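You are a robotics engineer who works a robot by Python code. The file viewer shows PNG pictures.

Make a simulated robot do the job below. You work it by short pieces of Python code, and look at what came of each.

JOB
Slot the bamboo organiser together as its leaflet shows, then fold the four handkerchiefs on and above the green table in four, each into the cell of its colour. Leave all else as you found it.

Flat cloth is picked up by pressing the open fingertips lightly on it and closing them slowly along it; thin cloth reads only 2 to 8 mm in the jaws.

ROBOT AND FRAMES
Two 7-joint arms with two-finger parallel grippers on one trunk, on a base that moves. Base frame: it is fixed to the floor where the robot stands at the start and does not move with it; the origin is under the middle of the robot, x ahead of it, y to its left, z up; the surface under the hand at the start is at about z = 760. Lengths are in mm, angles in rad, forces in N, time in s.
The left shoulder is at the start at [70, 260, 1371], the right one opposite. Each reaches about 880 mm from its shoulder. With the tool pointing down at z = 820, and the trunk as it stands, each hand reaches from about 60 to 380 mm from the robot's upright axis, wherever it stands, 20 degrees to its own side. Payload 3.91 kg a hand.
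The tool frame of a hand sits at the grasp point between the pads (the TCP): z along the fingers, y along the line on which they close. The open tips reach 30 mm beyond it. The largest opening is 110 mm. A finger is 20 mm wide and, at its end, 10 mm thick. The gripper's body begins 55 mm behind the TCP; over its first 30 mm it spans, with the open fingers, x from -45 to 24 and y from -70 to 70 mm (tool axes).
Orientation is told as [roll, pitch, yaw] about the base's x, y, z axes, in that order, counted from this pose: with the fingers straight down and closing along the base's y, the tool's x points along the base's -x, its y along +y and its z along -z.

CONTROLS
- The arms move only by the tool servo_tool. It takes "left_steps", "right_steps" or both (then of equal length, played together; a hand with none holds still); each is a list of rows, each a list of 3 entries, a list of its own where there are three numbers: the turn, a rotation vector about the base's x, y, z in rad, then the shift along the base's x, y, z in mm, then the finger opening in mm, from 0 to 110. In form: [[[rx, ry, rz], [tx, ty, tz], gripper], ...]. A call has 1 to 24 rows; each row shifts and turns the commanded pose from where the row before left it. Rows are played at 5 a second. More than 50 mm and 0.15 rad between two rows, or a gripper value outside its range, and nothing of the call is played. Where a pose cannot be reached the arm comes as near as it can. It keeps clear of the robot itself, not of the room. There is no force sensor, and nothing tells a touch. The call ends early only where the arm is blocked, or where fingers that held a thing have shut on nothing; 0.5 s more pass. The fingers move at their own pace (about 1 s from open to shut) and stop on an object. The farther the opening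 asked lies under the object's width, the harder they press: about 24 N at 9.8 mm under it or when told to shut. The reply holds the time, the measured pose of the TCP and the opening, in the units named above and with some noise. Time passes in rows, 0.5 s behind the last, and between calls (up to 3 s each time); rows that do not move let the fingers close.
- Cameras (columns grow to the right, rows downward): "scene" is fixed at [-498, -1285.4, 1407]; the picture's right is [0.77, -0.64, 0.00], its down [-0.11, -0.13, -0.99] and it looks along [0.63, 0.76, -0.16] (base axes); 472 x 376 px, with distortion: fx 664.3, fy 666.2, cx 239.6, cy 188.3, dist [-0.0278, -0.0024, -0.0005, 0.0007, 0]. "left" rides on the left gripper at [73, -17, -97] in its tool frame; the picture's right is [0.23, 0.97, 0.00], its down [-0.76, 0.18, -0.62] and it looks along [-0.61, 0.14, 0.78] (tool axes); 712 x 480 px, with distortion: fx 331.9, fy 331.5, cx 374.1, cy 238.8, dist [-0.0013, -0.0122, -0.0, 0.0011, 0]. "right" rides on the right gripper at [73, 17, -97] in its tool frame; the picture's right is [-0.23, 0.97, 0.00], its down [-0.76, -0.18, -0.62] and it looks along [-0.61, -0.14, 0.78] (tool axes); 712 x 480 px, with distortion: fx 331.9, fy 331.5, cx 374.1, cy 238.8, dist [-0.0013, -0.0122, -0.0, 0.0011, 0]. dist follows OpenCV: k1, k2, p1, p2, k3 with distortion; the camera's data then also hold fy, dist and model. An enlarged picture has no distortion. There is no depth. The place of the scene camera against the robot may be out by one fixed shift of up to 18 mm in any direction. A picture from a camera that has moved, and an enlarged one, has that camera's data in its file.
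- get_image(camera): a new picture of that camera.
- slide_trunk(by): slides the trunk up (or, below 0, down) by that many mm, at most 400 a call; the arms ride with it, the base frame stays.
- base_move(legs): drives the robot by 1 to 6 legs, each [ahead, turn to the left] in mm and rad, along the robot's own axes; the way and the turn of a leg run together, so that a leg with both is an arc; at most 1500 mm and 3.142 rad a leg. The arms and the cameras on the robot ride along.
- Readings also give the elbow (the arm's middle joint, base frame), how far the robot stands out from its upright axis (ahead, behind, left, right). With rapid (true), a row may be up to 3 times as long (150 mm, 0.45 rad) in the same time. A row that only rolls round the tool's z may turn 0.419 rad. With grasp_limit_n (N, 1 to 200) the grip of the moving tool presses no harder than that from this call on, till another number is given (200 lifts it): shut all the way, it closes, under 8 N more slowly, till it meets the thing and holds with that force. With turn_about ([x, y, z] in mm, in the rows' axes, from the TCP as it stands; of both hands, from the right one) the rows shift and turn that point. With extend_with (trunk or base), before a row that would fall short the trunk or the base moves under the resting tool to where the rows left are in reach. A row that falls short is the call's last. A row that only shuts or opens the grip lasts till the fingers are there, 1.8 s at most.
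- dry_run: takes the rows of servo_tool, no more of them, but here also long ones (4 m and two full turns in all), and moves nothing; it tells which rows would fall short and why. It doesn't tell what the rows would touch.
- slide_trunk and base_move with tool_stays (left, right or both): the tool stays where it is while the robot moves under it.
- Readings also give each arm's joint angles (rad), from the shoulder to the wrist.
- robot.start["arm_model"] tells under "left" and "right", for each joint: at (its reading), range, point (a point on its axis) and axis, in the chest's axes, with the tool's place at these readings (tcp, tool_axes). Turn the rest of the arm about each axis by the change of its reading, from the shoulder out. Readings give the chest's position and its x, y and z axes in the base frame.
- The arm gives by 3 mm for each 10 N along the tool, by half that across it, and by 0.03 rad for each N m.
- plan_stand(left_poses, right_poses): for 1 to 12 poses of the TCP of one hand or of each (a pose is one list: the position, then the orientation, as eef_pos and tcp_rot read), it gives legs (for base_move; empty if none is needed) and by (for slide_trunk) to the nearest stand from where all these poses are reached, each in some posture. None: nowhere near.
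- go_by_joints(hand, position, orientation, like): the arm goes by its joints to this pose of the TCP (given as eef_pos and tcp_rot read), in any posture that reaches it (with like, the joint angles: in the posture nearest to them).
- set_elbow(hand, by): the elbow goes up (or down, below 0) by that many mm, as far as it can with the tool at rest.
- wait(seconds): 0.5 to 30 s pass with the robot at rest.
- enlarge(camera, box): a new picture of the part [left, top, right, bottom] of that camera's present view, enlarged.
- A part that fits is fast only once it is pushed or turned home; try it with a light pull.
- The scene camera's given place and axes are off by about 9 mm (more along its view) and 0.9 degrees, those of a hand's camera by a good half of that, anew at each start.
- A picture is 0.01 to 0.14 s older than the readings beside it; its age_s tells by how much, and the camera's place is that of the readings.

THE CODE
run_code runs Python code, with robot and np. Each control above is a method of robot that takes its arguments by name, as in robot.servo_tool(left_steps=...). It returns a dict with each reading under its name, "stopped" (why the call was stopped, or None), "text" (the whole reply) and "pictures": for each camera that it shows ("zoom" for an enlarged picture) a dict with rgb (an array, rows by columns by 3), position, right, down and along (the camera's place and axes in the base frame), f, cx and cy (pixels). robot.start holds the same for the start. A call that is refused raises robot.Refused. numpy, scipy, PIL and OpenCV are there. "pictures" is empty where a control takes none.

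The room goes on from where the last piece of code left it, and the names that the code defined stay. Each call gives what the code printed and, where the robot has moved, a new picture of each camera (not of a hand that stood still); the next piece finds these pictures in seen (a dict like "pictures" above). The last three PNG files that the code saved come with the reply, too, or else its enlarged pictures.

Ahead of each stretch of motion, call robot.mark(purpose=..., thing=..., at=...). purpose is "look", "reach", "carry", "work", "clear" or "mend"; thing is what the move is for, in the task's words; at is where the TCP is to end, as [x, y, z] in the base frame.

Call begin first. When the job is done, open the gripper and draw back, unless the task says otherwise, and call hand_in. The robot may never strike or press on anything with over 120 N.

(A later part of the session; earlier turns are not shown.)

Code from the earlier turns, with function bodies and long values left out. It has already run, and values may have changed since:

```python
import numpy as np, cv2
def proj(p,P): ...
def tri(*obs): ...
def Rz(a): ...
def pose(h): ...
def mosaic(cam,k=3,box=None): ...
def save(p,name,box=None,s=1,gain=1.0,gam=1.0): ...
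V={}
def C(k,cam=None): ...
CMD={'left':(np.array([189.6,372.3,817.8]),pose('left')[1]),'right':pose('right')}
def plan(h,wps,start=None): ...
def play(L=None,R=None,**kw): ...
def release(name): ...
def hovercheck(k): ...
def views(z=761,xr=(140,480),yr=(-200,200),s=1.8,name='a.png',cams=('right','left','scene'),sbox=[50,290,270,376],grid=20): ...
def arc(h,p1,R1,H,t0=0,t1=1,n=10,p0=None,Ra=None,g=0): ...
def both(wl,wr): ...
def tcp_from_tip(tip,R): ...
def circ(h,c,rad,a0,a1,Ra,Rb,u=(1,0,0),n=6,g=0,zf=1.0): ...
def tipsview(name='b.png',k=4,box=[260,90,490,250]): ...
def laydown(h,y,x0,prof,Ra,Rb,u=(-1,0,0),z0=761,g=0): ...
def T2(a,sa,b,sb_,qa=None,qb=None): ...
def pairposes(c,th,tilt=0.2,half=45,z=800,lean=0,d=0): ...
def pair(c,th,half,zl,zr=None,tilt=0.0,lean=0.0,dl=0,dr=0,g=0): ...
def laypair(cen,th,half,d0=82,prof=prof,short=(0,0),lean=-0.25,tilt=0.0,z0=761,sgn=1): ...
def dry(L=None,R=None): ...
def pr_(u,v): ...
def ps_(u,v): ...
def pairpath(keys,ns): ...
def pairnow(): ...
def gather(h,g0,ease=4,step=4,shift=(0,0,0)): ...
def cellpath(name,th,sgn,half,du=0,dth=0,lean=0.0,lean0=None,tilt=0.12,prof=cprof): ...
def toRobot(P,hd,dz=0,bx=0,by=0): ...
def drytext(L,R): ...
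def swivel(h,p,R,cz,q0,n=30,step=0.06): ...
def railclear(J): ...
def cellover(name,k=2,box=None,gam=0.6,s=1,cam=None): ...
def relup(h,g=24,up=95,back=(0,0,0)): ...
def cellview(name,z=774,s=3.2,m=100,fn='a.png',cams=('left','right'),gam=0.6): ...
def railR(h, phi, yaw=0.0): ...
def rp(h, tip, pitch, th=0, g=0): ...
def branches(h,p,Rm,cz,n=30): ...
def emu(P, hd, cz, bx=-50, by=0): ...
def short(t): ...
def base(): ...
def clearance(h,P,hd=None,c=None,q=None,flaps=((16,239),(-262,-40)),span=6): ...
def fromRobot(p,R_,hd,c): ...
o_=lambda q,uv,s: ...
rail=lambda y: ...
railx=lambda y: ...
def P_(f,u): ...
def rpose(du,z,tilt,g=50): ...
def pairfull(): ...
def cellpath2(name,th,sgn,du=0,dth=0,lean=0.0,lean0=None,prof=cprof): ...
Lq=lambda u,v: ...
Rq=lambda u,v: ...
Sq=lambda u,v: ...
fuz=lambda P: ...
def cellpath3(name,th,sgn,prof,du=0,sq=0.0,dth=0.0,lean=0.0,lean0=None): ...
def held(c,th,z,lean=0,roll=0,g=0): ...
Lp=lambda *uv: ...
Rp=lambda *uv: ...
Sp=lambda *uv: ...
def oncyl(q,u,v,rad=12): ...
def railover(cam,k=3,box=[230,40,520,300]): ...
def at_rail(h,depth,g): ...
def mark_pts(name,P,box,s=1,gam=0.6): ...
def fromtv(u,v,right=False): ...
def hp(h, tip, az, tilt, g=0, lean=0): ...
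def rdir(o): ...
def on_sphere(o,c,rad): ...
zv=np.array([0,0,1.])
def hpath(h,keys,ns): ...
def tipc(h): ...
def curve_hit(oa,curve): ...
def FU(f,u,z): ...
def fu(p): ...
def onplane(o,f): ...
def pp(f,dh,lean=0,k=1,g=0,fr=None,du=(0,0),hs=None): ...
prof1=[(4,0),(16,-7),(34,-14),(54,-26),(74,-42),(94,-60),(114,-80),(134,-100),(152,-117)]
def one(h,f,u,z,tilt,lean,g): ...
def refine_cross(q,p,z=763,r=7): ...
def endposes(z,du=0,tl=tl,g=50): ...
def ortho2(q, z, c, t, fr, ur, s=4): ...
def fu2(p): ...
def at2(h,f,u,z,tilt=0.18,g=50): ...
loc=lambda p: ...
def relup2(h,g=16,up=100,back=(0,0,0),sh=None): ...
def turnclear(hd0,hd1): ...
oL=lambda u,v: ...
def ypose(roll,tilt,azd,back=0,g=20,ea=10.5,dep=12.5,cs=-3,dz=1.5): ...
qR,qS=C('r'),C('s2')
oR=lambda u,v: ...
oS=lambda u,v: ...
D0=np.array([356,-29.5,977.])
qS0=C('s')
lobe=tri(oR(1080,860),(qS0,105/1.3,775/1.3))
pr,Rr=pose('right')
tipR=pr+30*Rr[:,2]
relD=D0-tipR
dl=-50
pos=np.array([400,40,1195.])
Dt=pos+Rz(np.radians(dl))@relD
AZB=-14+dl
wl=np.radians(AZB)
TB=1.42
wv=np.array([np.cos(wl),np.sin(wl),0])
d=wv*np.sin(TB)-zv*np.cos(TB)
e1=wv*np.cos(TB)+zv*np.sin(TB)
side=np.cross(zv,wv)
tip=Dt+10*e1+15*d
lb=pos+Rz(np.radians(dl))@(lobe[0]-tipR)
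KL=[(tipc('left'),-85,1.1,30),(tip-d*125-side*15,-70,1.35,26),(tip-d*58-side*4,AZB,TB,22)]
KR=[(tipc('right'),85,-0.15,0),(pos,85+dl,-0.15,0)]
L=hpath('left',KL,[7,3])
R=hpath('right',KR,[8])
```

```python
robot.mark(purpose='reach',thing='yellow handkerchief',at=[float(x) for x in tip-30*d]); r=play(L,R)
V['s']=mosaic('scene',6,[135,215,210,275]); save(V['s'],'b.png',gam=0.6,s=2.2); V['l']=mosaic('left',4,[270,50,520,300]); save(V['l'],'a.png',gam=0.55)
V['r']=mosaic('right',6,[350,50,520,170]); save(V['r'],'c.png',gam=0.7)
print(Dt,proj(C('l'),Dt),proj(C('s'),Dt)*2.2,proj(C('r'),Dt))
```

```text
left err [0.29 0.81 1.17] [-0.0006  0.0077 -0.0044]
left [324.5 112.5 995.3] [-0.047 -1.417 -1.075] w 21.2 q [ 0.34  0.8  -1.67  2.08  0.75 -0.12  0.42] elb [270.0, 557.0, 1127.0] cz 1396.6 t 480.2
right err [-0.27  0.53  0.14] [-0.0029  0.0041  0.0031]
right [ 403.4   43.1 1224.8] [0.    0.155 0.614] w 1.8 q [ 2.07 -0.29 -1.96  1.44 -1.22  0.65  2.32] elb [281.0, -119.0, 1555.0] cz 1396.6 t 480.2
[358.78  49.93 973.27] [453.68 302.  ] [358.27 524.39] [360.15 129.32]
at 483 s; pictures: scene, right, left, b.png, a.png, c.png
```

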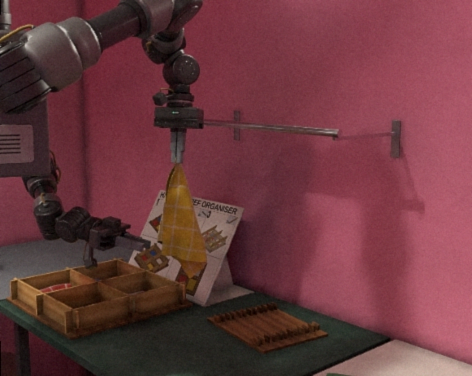

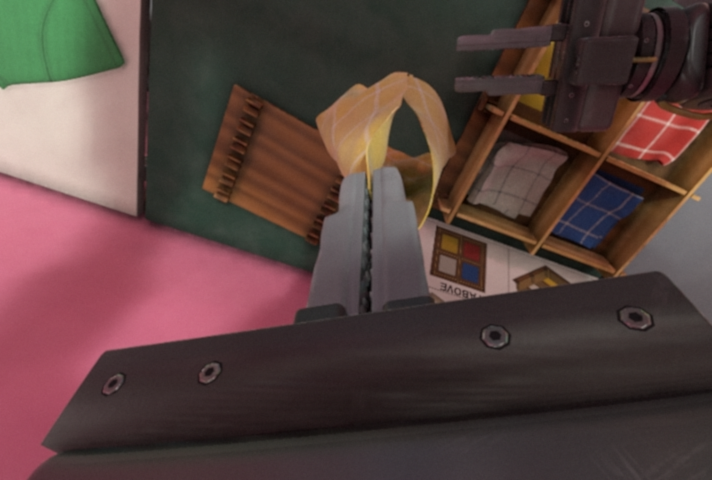

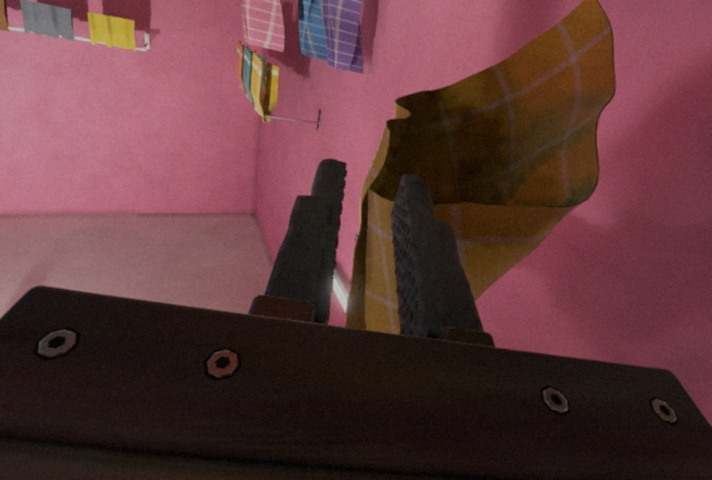

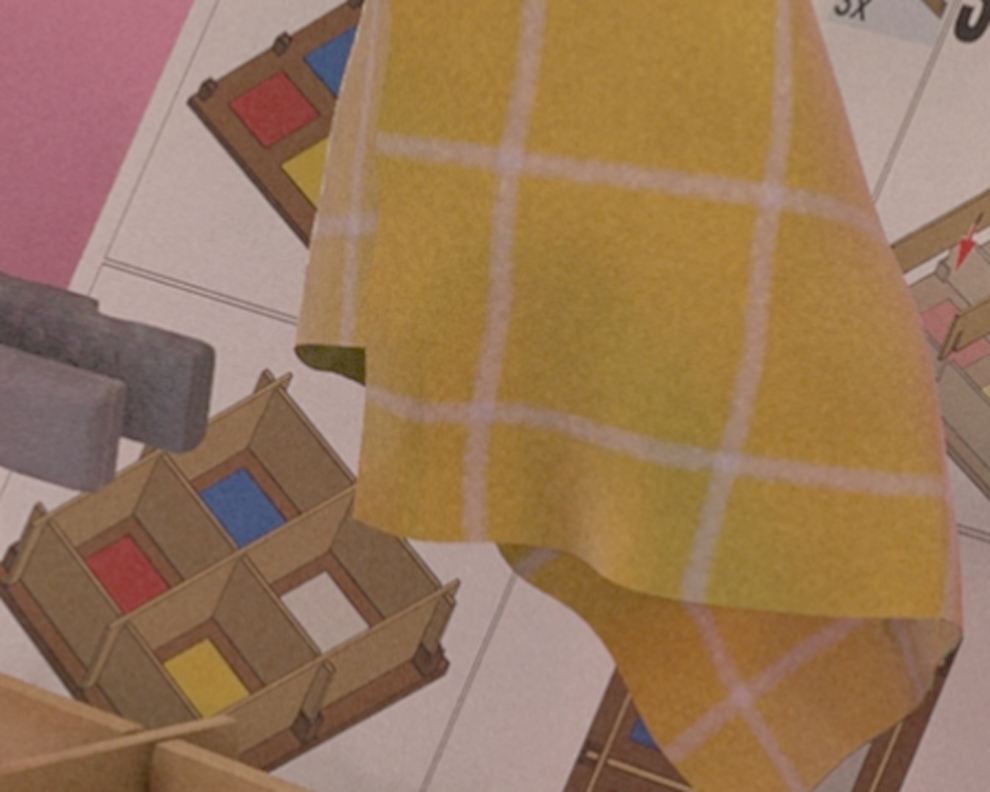

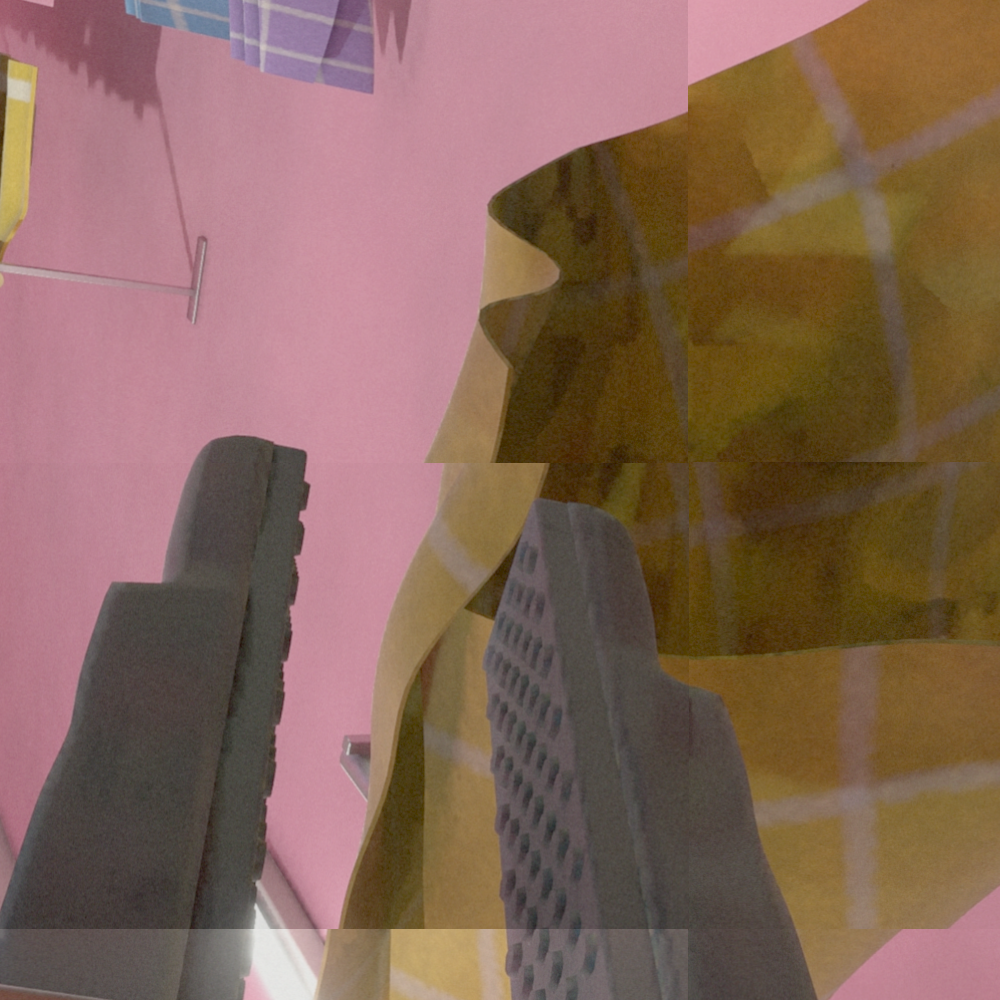

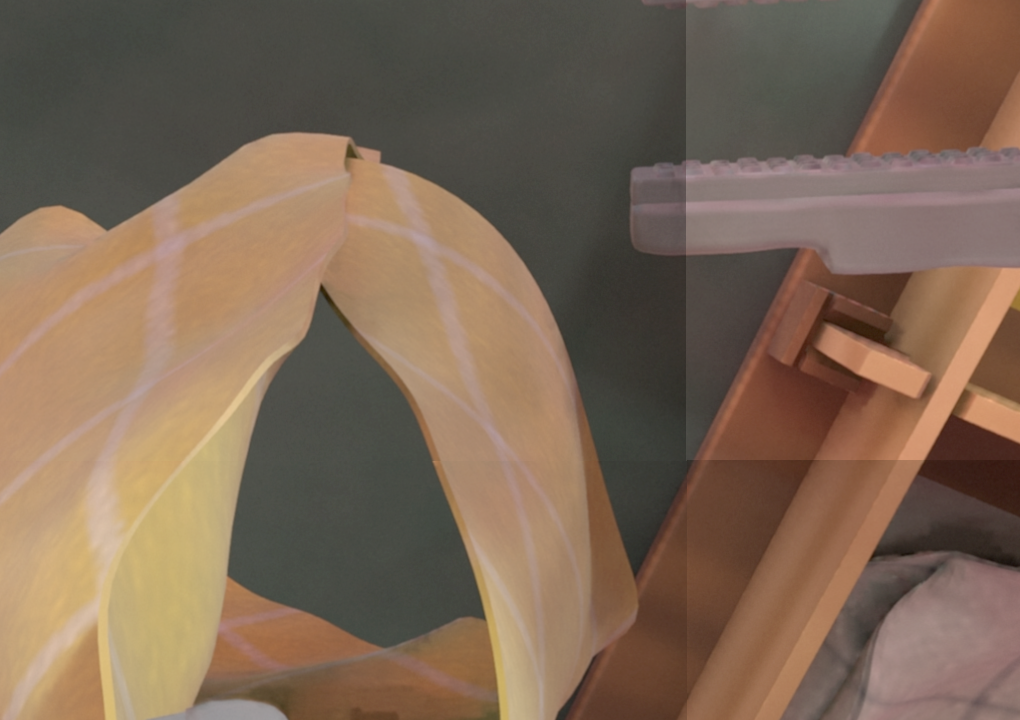

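```python
V['l']=mosaic('left',5,[330,80,460,220]); save(V['l'],'a.png',gam=0.5,s=1.2)
V['s']=mosaic('scene',6,[145,232,195,268]); save(V['s'],'b.png',gam=0.6,s=3)
print(proj(C('l'),Dt)*1.2,proj(C('s'),Dt)*3)
```

```text
[320.91 273.19] [308.55 409.07]
at 483 s; pictures: a.png, b.png
```

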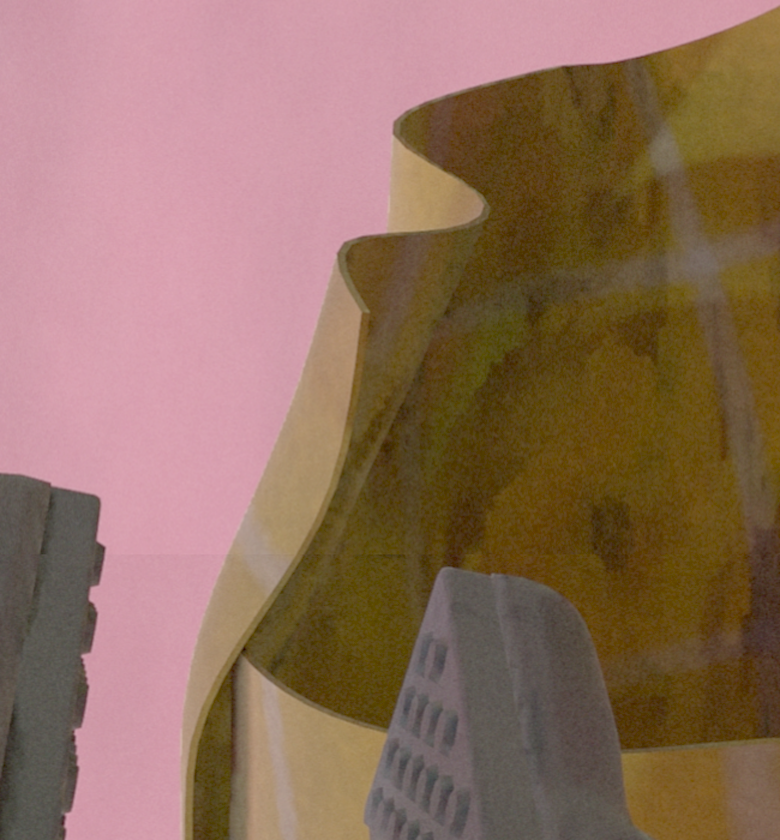

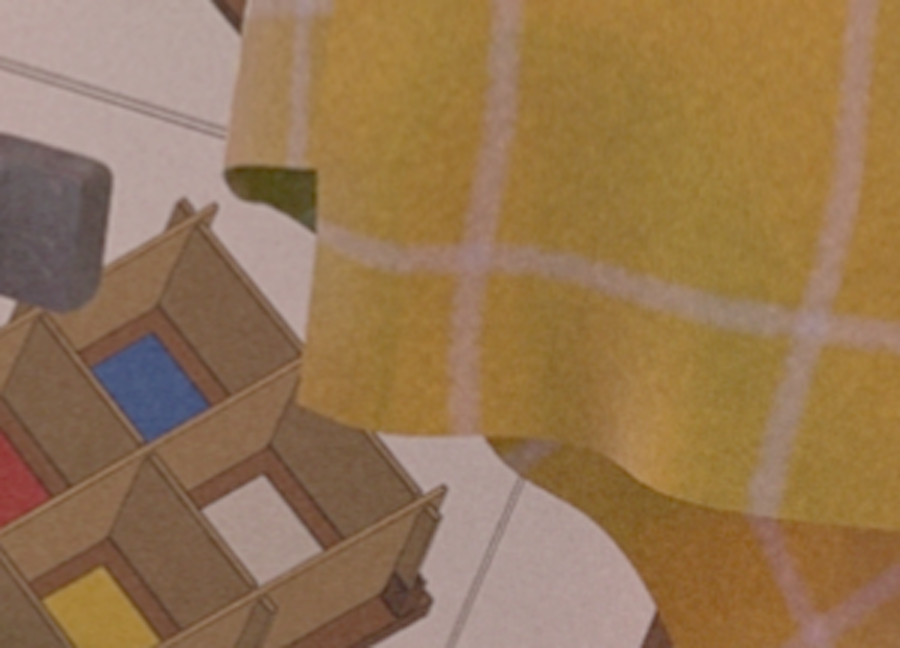

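```python
qL,qS=C('l'),C('s'); D1=tri((qL,366/1.2,312/1.2),(qS,298/3,403/3)); D24=tri((qL,282/1.2,588/1.2),(qS,318/3,235/3)); Db=tri((qL,342/1.2,250/1.2),(qS,400/3,434/3)); print(D1,D24,Db)
D1=D1[0]; print([np.round([(x[0]-D1)@v for v in (d,e1,side)],1) for x in (D24,Db)])
err=pose('left')[0]-CMD['left'][0]; tip=D1+10*e1+15*d-side*2
P=[hp('left',tip-err-d*s_,wl,TB,g) for s_,g in ((42,22),(24,22),(9,21),(0,20))]
dry(P,None); r=play(P,None)
V['l']=mosaic('left',5,[290,90,470,290]); save(V['l'],'a.png',gam=0.55); V['s']=mosaic('scene',6,[145,232,195,268]); save(V['s'],'b.png',gam=0.6,s=3)
```

```text
(array([360.35,  55.08, 973.73]), [0.9, 0.9]) (array([361.23,  51.5 , 998.37]), [1.6, 1.6]) (array([366.52,  39.57, 972.02]), [1.3, 1.3])
[array([-0.1, 24.9, -0.8]), array([16.7,  0.8, -1.3])]
left err [ 0.48 -0.28  0.8 ] [-0.0004  0.0073 -0.0055]
left [352.9  65.1 985.5] [-0.044 -1.417 -1.079] w 21.2 q [ 0.42  0.69 -1.65  1.97  0.7  -0.18  0.49] elb [290.0, 515.0, 1110.0] cz 1395.5 t 484.4
at 487 s; pictures: scene, left, a.png, b.png
```

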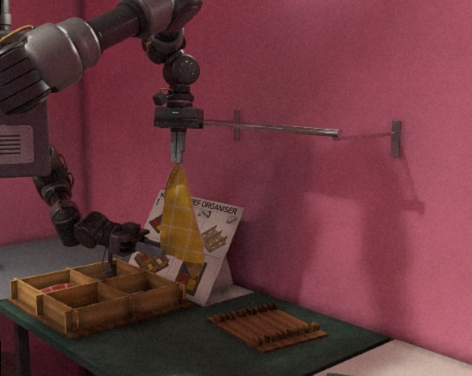

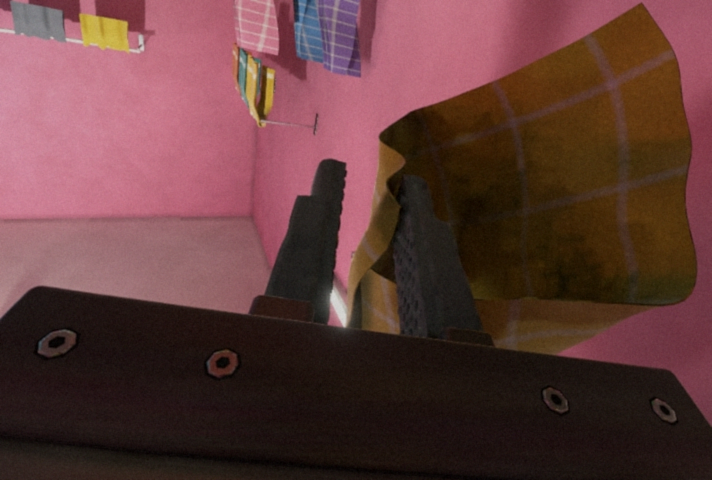

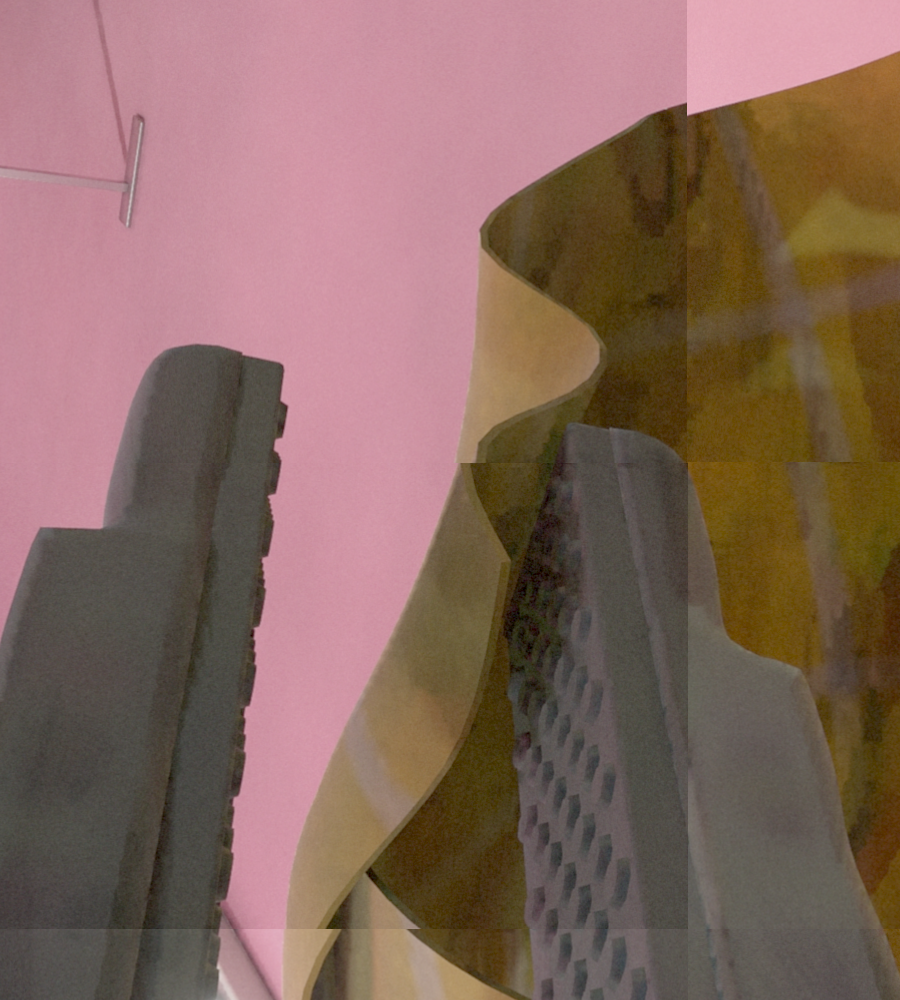

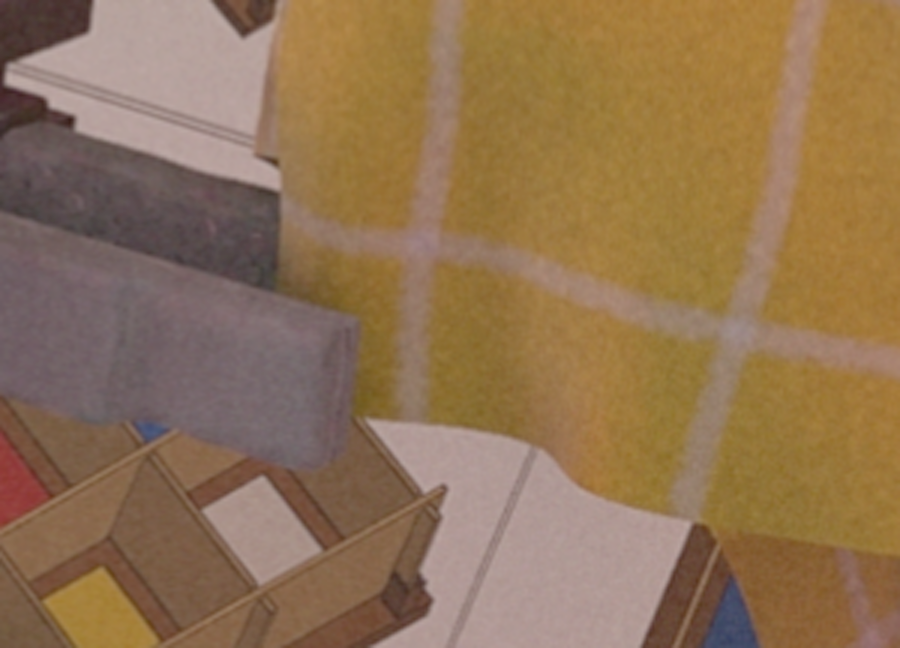

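```python
p,Rm=CMD['left']; r=play([(p+side*2,Rm,10),(p+side*2,Rm,0),(p+side*2,Rm,0)],None)
V['l']=mosaic('left',5,[290,90,470,290]); save(V['l'],'a.png',gam=0.55); V['s']=mosaic('scene',6,[145,232,195,268]); save(V['s'],'b.png',gam=0.6,s=3)
th=np.radians(27); f_=Rz(th)@np.array([1,0,0.]); u_=Rz(th)@np.array([0,1,0.]); c3d=np.array([335,18,0.])
tl_,tr_=FU(-70,108,1025),FU(-60,-103,1040)
print(tl_,tr_)
opts={}
for nm,(m1,m2) in dict(b=(((345,95,1005),-72,1.0),((285,105,1020),-72,0.5)),a=(((325,85,1000),-66,0.95),((275,90,1015),-66,0.47))).items():
    KL=[(tipc('left'),AZB,TB,0),(*m1,0),(*m2,0),(tl_,-63,0,0)]
    KR=[(tipc('right'),35,-0.15,0),((385,0,1160),33,-0.1,0),((358,-58,1100),30,-0.05,0),(tr_,27,0,0)]
    L=hpath('left',KL,[4,4,4]); R=hpath('right',KR,[4,4,4]); opts[nm]=(L,R)
    print(nm,np.round([np.linalg.norm(l[0]+30*l[1][:,2]-r_[0]-30*r_[1][:,2]) for l,r_ in zip(L,R)]),drytext(L,R)[:400])
```

```text
left err [-0.22  0.05  0.7 ] [-0.0006  0.0077 -0.0024]
left [354.   66.3 985.4] [-0.047 -1.417 -1.073] w 1.8 q [ 0.42  0.69 -1.65  1.97  0.7  -0.18  0.5 ] elb [290.0, 516.0, 1111.0] cz 1395.5 t 487.6
[ 223.6    82.45 1025.  ] [ 328.3  -101.01 1040.  ]
b [204. 194. 188. 186. 183. 183. 188. 196. 197. 200. 205. 212.] left hand would fall short: row 8, 11, 12 (row 8: joint 3, 4 at its end (1 is at the shoulder); short by 9.0 mm and 0.07 rad; the last pose is in reach with the trunk moved by -150.0 mm; with extend_with the robot looks for a place from which the rows are in reach)
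a [206. 198. 192. 191. 186. 184. 185. 190. 192. 197. 203. 212.] left hand would fall short: row 9, 10, 11, 12 (row 9: joint 3, 4, 7 at its end (1 is at the shoulder); short by 5.0 mm and 0.035 rad; the last pose is in reach with the trunk moved by -150.0 mm; with extend_with the robot looks for a place from which the rows are in reach)
at 488 s; pictures: scene, left, a.png, b.png
```

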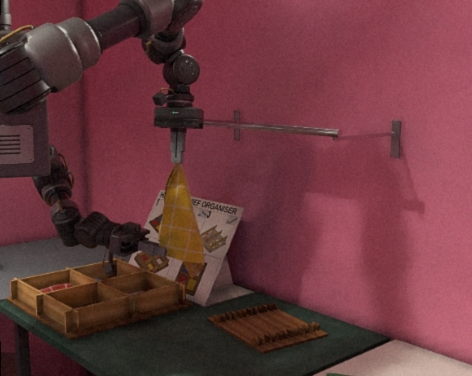

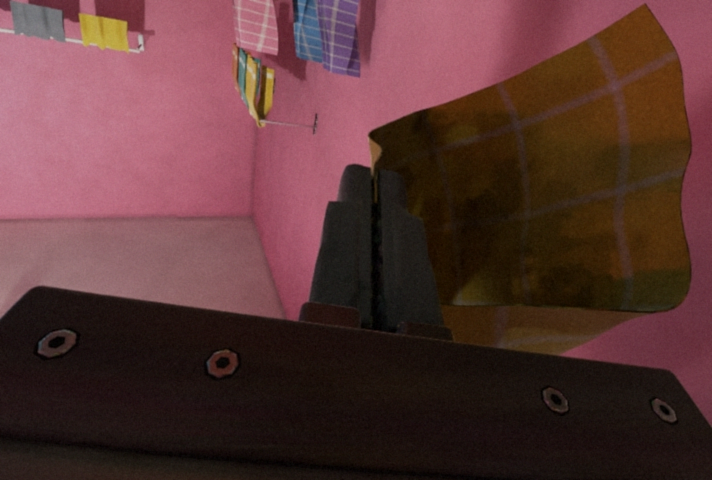

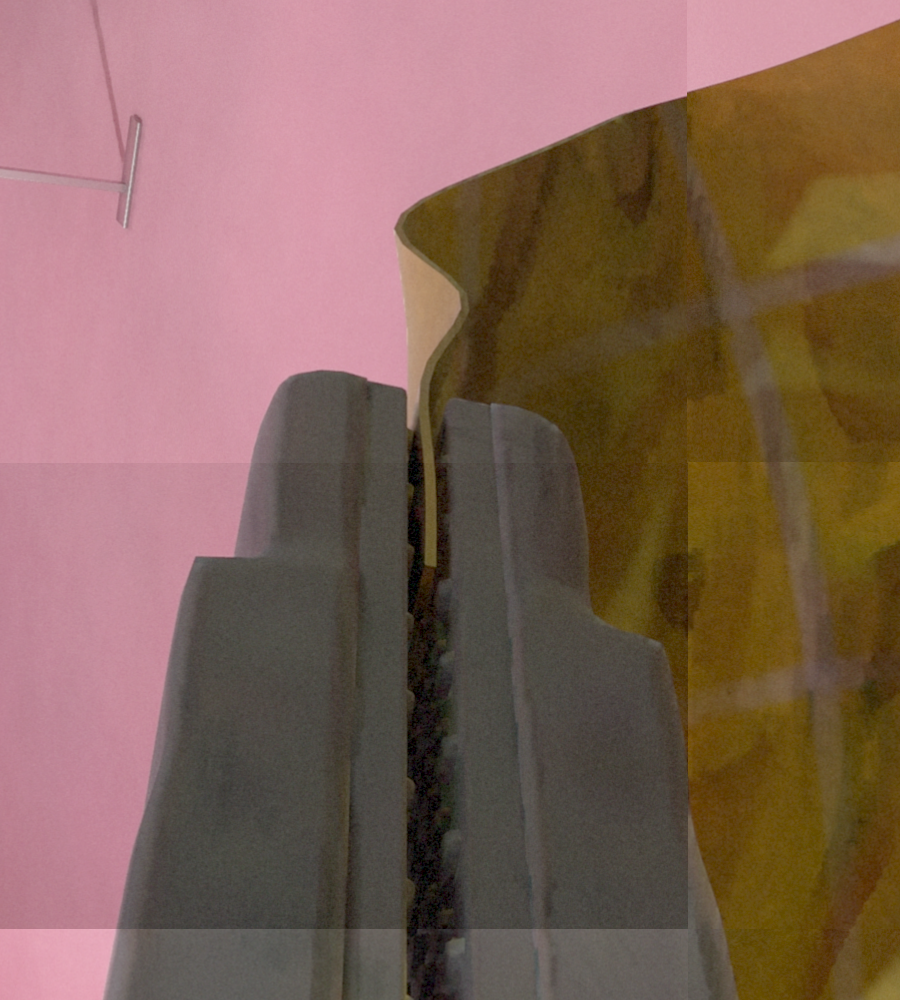

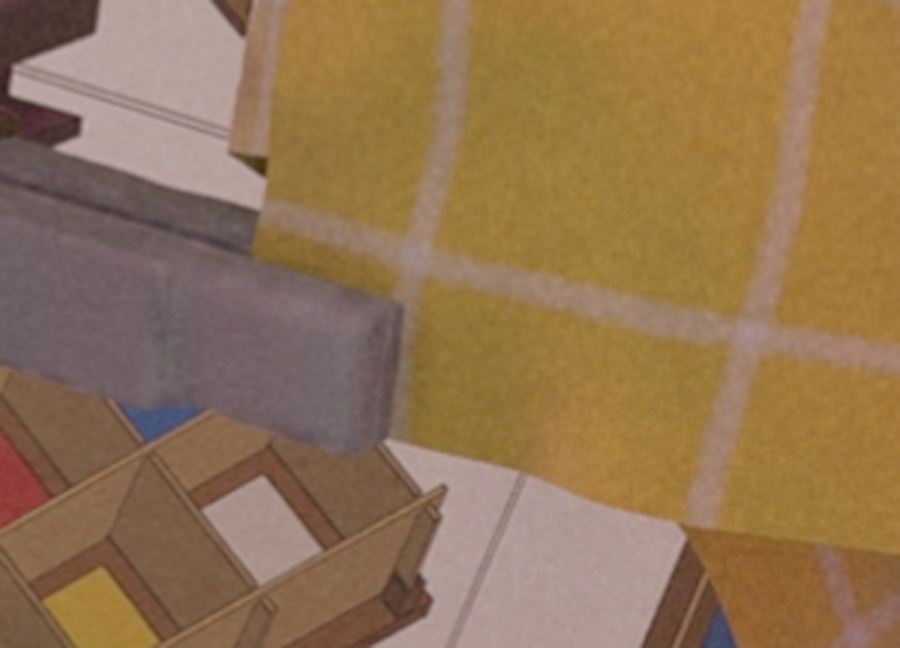

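```python
def yL(f,h,u=110,lean=0,g=0): return hp('left',FU(f,u,761+h),th-np.pi/2,0,g,lean)
def yR(f,h,u=-107,tilt=0,g=0,lean=0): return hp('right',FU(f,u,761+h),th,tilt,g,lean)
for cx,cy,thd,le in ((350,8,25,0.15),(355,0,25,0.15),(355,8,24,0.22),(360,0,24,0.22)):
    th=np.radians(thd); f_=Rz(th)@np.array([1,0,0.]); u_=Rz(th)@np.array([0,1,0.]); c3d=np.array([cx,cy,0.])
    tl_,tr_=FU(-62,108,761+218+28),FU(-54,-104,761+240+26)
    KL=[(tipc('left'),AZB,TB,0,0),((355,92,1000),-72,1.0,0,0),((305,100,1010),-72,0.5,0,le/2),(tl_,thd-90,0,0,le)]
    KR=[(tipc('right'),35,-0.15,0),((388,5,1155),32,-0.15,0),((368,-52,1090),29,-0.18,0),(tr_,thd,-0.2,0)]
    L=hpath('left',KL,[4,4,4]); R=hpath('right',KR,[4,4,4])
    L1=[yL(-62+d_,218+dh,lean=le) for d_,dh in prof1[::2]]; R1=[yR(-54+d_,236+dh,tilt=-0.2) for d_,dh in prof1[::2]]
    L2_=[yL(f,h,lean=l_) for f,h,l_ in ((45,96,0),(0,68,-0.15),(-22,30,-0.25),(-30,9,-0.3))]; R2_=[yR(f,h,tilt=l_) for f,h,l_ in ((45,108,0),(-5,78,0.05),(-33,35,0.05),(-42,9,0.05))]
    print(cx,cy,thd,le,drytext(L+L1+L2_,R+R1+R2_)[:200])
```

```text
350 8 25 0.15 right hand would fall short: row 17 (row 17: joint 2, 3 at its end (1 is at the shoulder); short by 26.0 mm and 0.0 rad; another posture of the arm reaches the last pose; with extend_with the robot lo
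355 0 25 0.15 right hand would fall short: row 17 (row 17: joint 2, 3 at its end (1 is at the shoulder); short by 27.0 mm and 0.0 rad; another posture of the arm reaches the last pose; with extend_with the robot lo
355 8 24 0.22 right hand would fall short: row 17 (row 17: joint 2, 3 at its end (1 is at the shoulder); short by 28.0 mm and 0.0 rad; another posture of the arm reaches the last pose; with extend_with the robot lo
360 0 24 0.22 right hand would fall short: row 17 (row 17: joint 2, 3 at its end (1 is at the shoulder); short by 28.0 mm and 0.0 rad; another posture of the arm reaches the last pose; with extend_with the robot lo
at 488 s; pictures: scene
```

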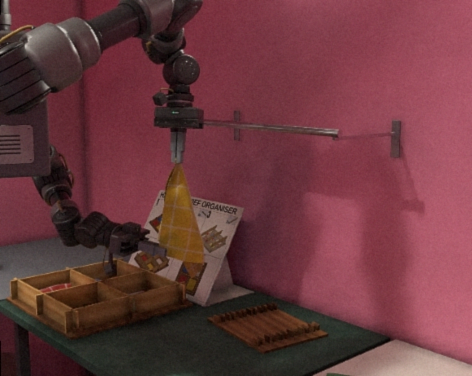

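```python
thd=25; le=0.15; th=np.radians(thd); f_=Rz(th)@np.array([1,0,0.]); u_=Rz(th)@np.array([0,1,0.]); c3d=np.array([347,5,0.])
tl_,tr_=FU(-62,108,761+218+28),FU(-54,-104,761+240+26)
KL=[(tipc('left'),AZB,TB,0,0),((355,92,1000),-72,1.0,0,0),((305,100,1010),-72,0.5,0,le/2),(tl_,thd-90,0,0,le)]
KR=[(tipc('right'),35,-0.15,0),((388,5,1155),32,-0.15,0),((368,-52,1090),29,-0.18,0),(tr_,thd,-0.2,0)]
L=hpath('left',KL,[4,4,4]); R=hpath('right',KR,[4,4,4])
L1=[yL(-62+d_,218+dh,lean=le*(1-d_/152)) for d_,dh in prof1[::2]]; R1=[yR(-54+d_,236+dh,tilt=-0.2+0.25*d_/152) for d_,dh in prof1[::2]]
L2_=[yL(f,h,lean=l_) for f,h,l_ in ((45,96,0),(0,68,-0.15),(-22,30,-0.25),(-30,9,-0.3))]; R2_=[yR(f,h,tilt=l_) for f,h,l_ in ((45,108,0.05),(-5,78,0.05),(-33,35,0.05),(-42,9,0.05))]
dry(L+L1+L2_,R+R1+R2_)
cl=[[x[0] for x in clearance(h,Q,flaps=(),span=3)] for h,Q in (('left',L[::3]+L1),('right',R[::3]+R1))]; print(cl)
robot.mark(purpose='carry',thing='yellow handkerchief',at=[float(x) for x in L[-1][0]]); r=play(L,R)
V['s']=mosaic('scene',6,[95,205,220,365]); save(V['s'],'b.png',gam=0.6,s=1.2); tipsview('a.png',3,[220,30,540,300])
```

```text
[[364, 303, 175, 110, 113, 107, 103, 103, 103], [194, 185, 177, 187, 187, 169, 148, 139, 147]]
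left err [-0.13 -1.17  0.84] [-0.001  -0.0027  0.0035]
left [ 249.1   77.4 1037.5] [-0.148 -0.002 -1.131] w 1.8 q [ 1.67  0.02 -2.13  2.26 -0.92 -0.23  2.88] elb [455.0, 209.0, 1416.0] cz 1395.3 t 491.1
right err [-1.61 -1.04 -0.3 ] [ 0.0039 -0.0037 -0.0017]
right [ 345.8 -110.6 1056.1] [0.002 0.195 0.435] w 1.8 q [ 1.75  0.07 -2.15  1.77 -1.11  0.23  2.46] elb [294.0, -263.0, 1446.0] cz 1395.3 t 491.1
at 494 s; pictures: scene, right, left, b.png, a.png
```

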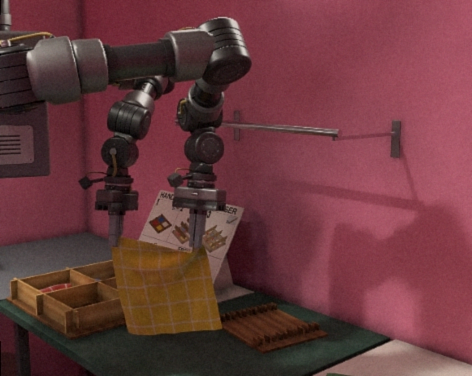

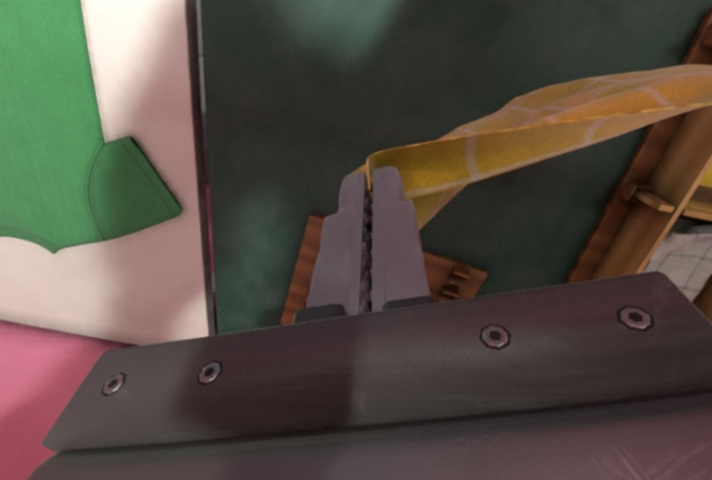

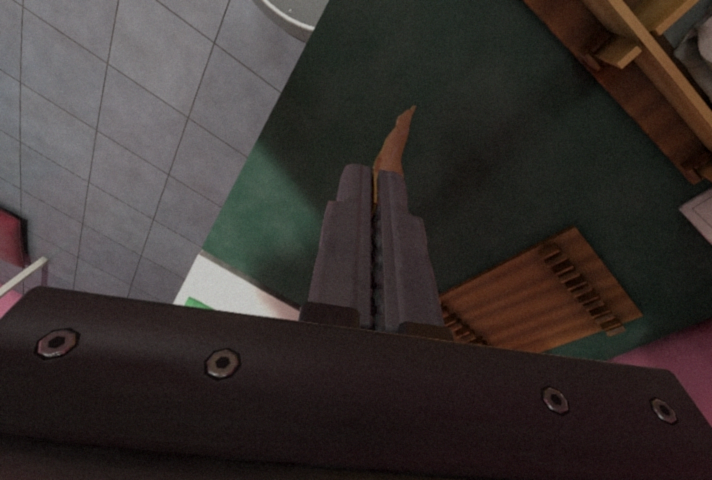

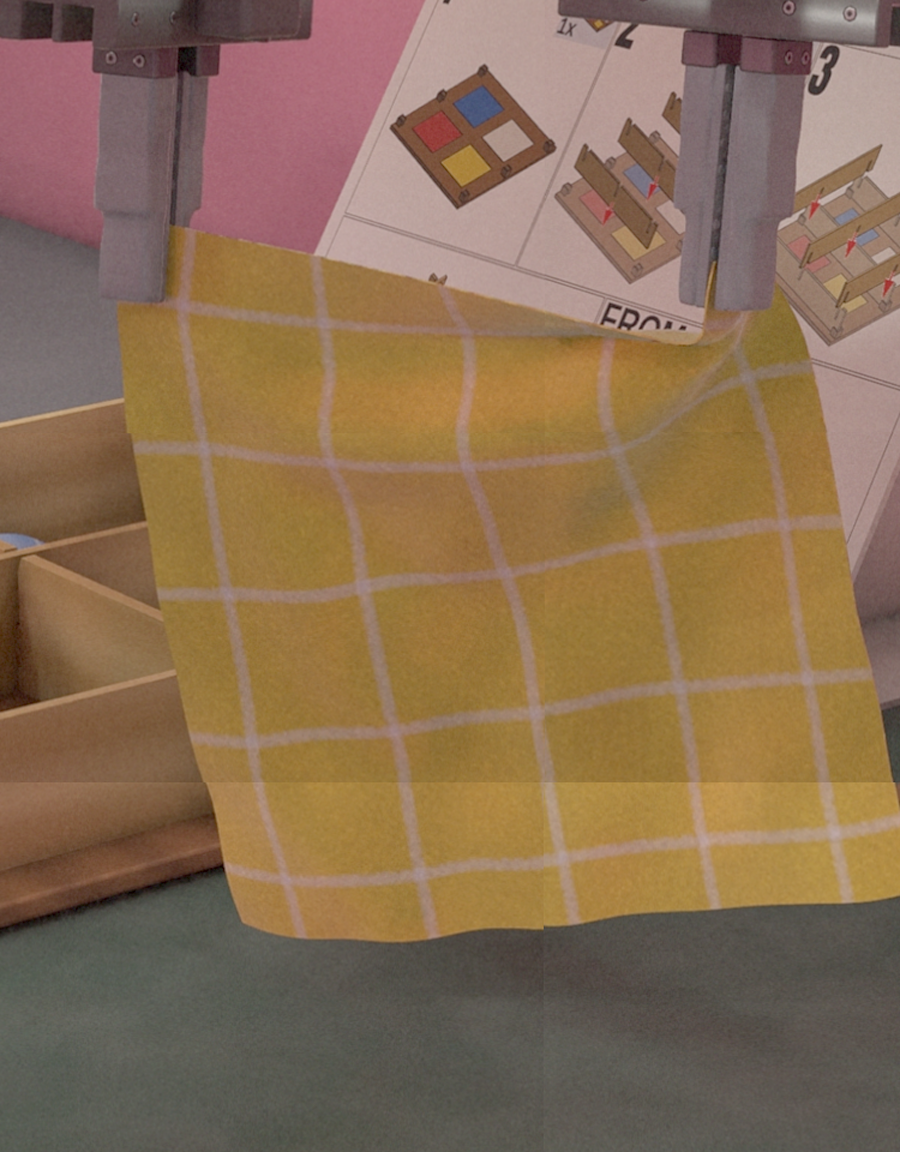

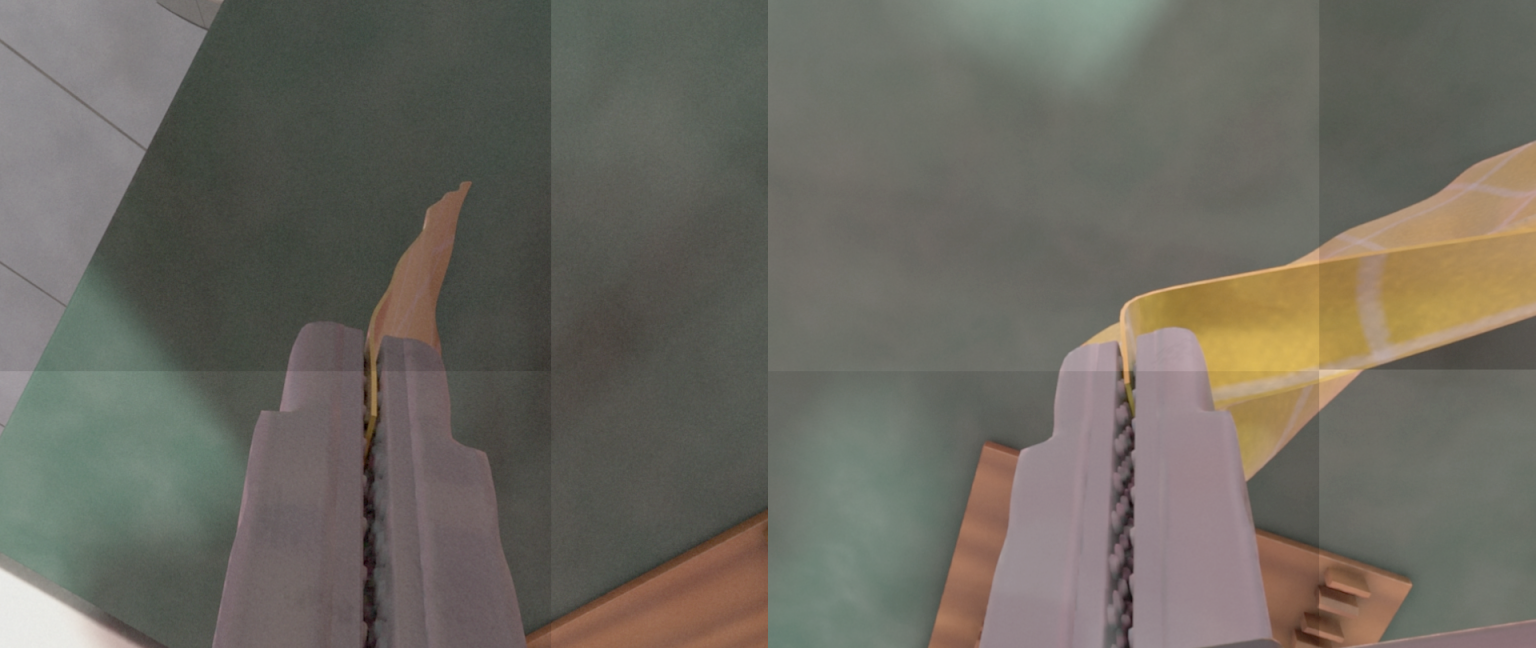

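```python
V['s']=mosaic('scene',6,[115,290,235,345]); save(V['s'],'b.png',gam=0.6,s=1.8)
V['l']=mosaic('left',5,[350,85,440,180]); save(V['l'],'a.png',gam=0.55,s=1.6)
for h in ('left','right'): p,Rm=pose(h); print(h,fu(p+30*Rm[:,2]))
```

```text
left [ -62.6  106.9 1007.8]
right [ -55.8 -104.2 1026.7]
at 494 s; pictures: b.png, a.png
```

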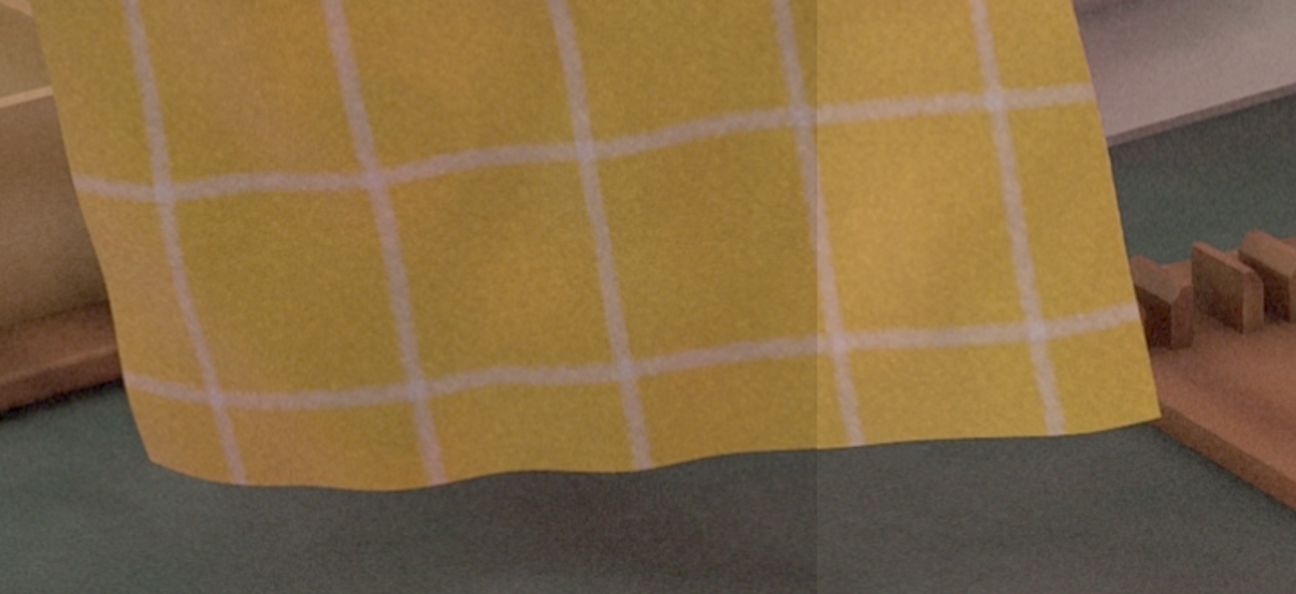

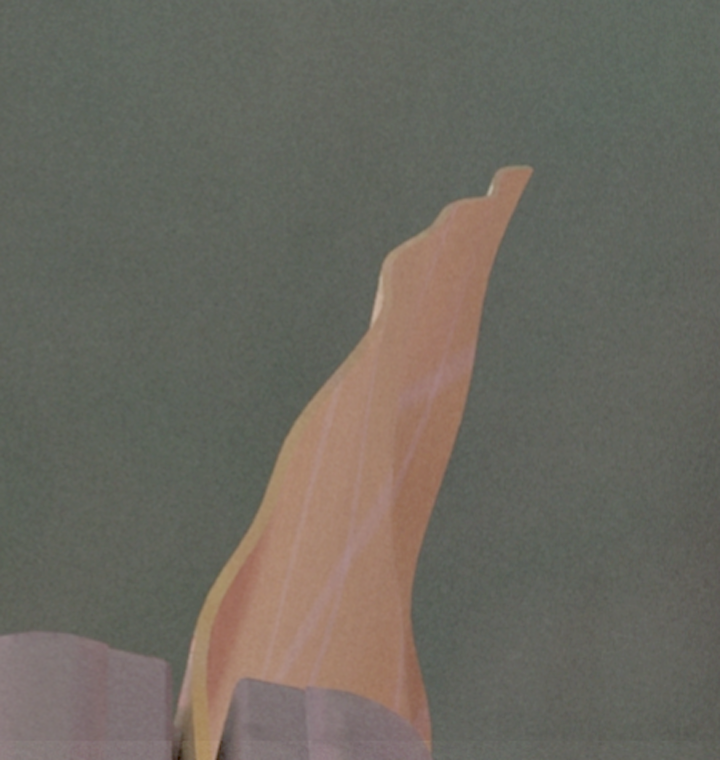

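```python
qS,qL=C('s'),C('l'); oS=lambda u,v:(qS,u/1.8,v/1.8)
BL=tri(oS(150,461),(qL,532/1.6,168/1.6)); print(fu(BL[0]),BL[1])
for R_ in (232,237,241): print(R_,[fu(x) for x in on_sphere(oS(1161,417),BL[0],R_)[0]])
for f in (-70,-55,-40): print(f,fu(onplane(oS(1161,417),f)))
```

```text
[-44.8  85.3 791.9] [0.7, 0.7]
232 [array([  11.6, -137.9,  820.5]), array([105.7, -90.9, 779.3])]
237 [array([  -3.4, -145.4,  827.1]), array([120.6, -83.4, 772.8])]
241 [array([ -13.3, -150.4,  831.4]), array([130.5, -78.4, 768.4])]
-70 [ -70.  -178.8  856.3]
-55 [ -55.  -171.3  849.7]
-40 [ -40.  -163.7  843.1]
at 494 s; pictures: none, as the robot has not moved
```

```python
a=yL(-64,216+16,u=108,lean=0.12); b=yR(-78,216+16-18,u=-102,tilt=-0.26)
L=plan('left',[dict(p=a[0],R=a[1],n=3)]); R=plan('right',[dict(p=b[0],R=b[1],n=3)]); dry(L,R)
robot.mark(purpose='work',thing='yellow handkerchief',at=[float(x) for x in yL(88,103)[0]]); r=play(L,R)
V['s']=mosaic('scene',6,[95,225,235,365]); save(V['s'],'b.png',gam=0.6,s=1.3)
V['l']=mosaic('left',5,[330,60,440,180]); save(V['l'],'a.png',gam=0.55,s=1.4); V['r']=mosaic('right',2,[200,0,712,330]); save(V['r'],'c.png',gam=0.65)
```

```text
left err [0.09 0.05 0.52] [-0.0036 -0.0017  0.0035]
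left [ 246.7   77.4 1023.3] [-0.12  -0.004 -1.131] w 1.8 q [ 1.63 -0.02 -2.15  2.24 -0.94 -0.27  2.89] elb [450.0, 196.0, 1404.0] cz 1396.6 t 494.8
right err [-0.4   0.65  0.21] [-0.0008  0.0018 -0.0013]
right [ 326.  -116.5 1004.2] [0.    0.262 0.435] w 2.2 q [ 1.64  0.04 -2.22  1.71 -1.09  0.19  2.44] elb [300.0, -255.0, 1405.0] cz 1396.6 t 494.8
at 496 s; pictures: scene, right, left, b.png, a.png, c.png
```

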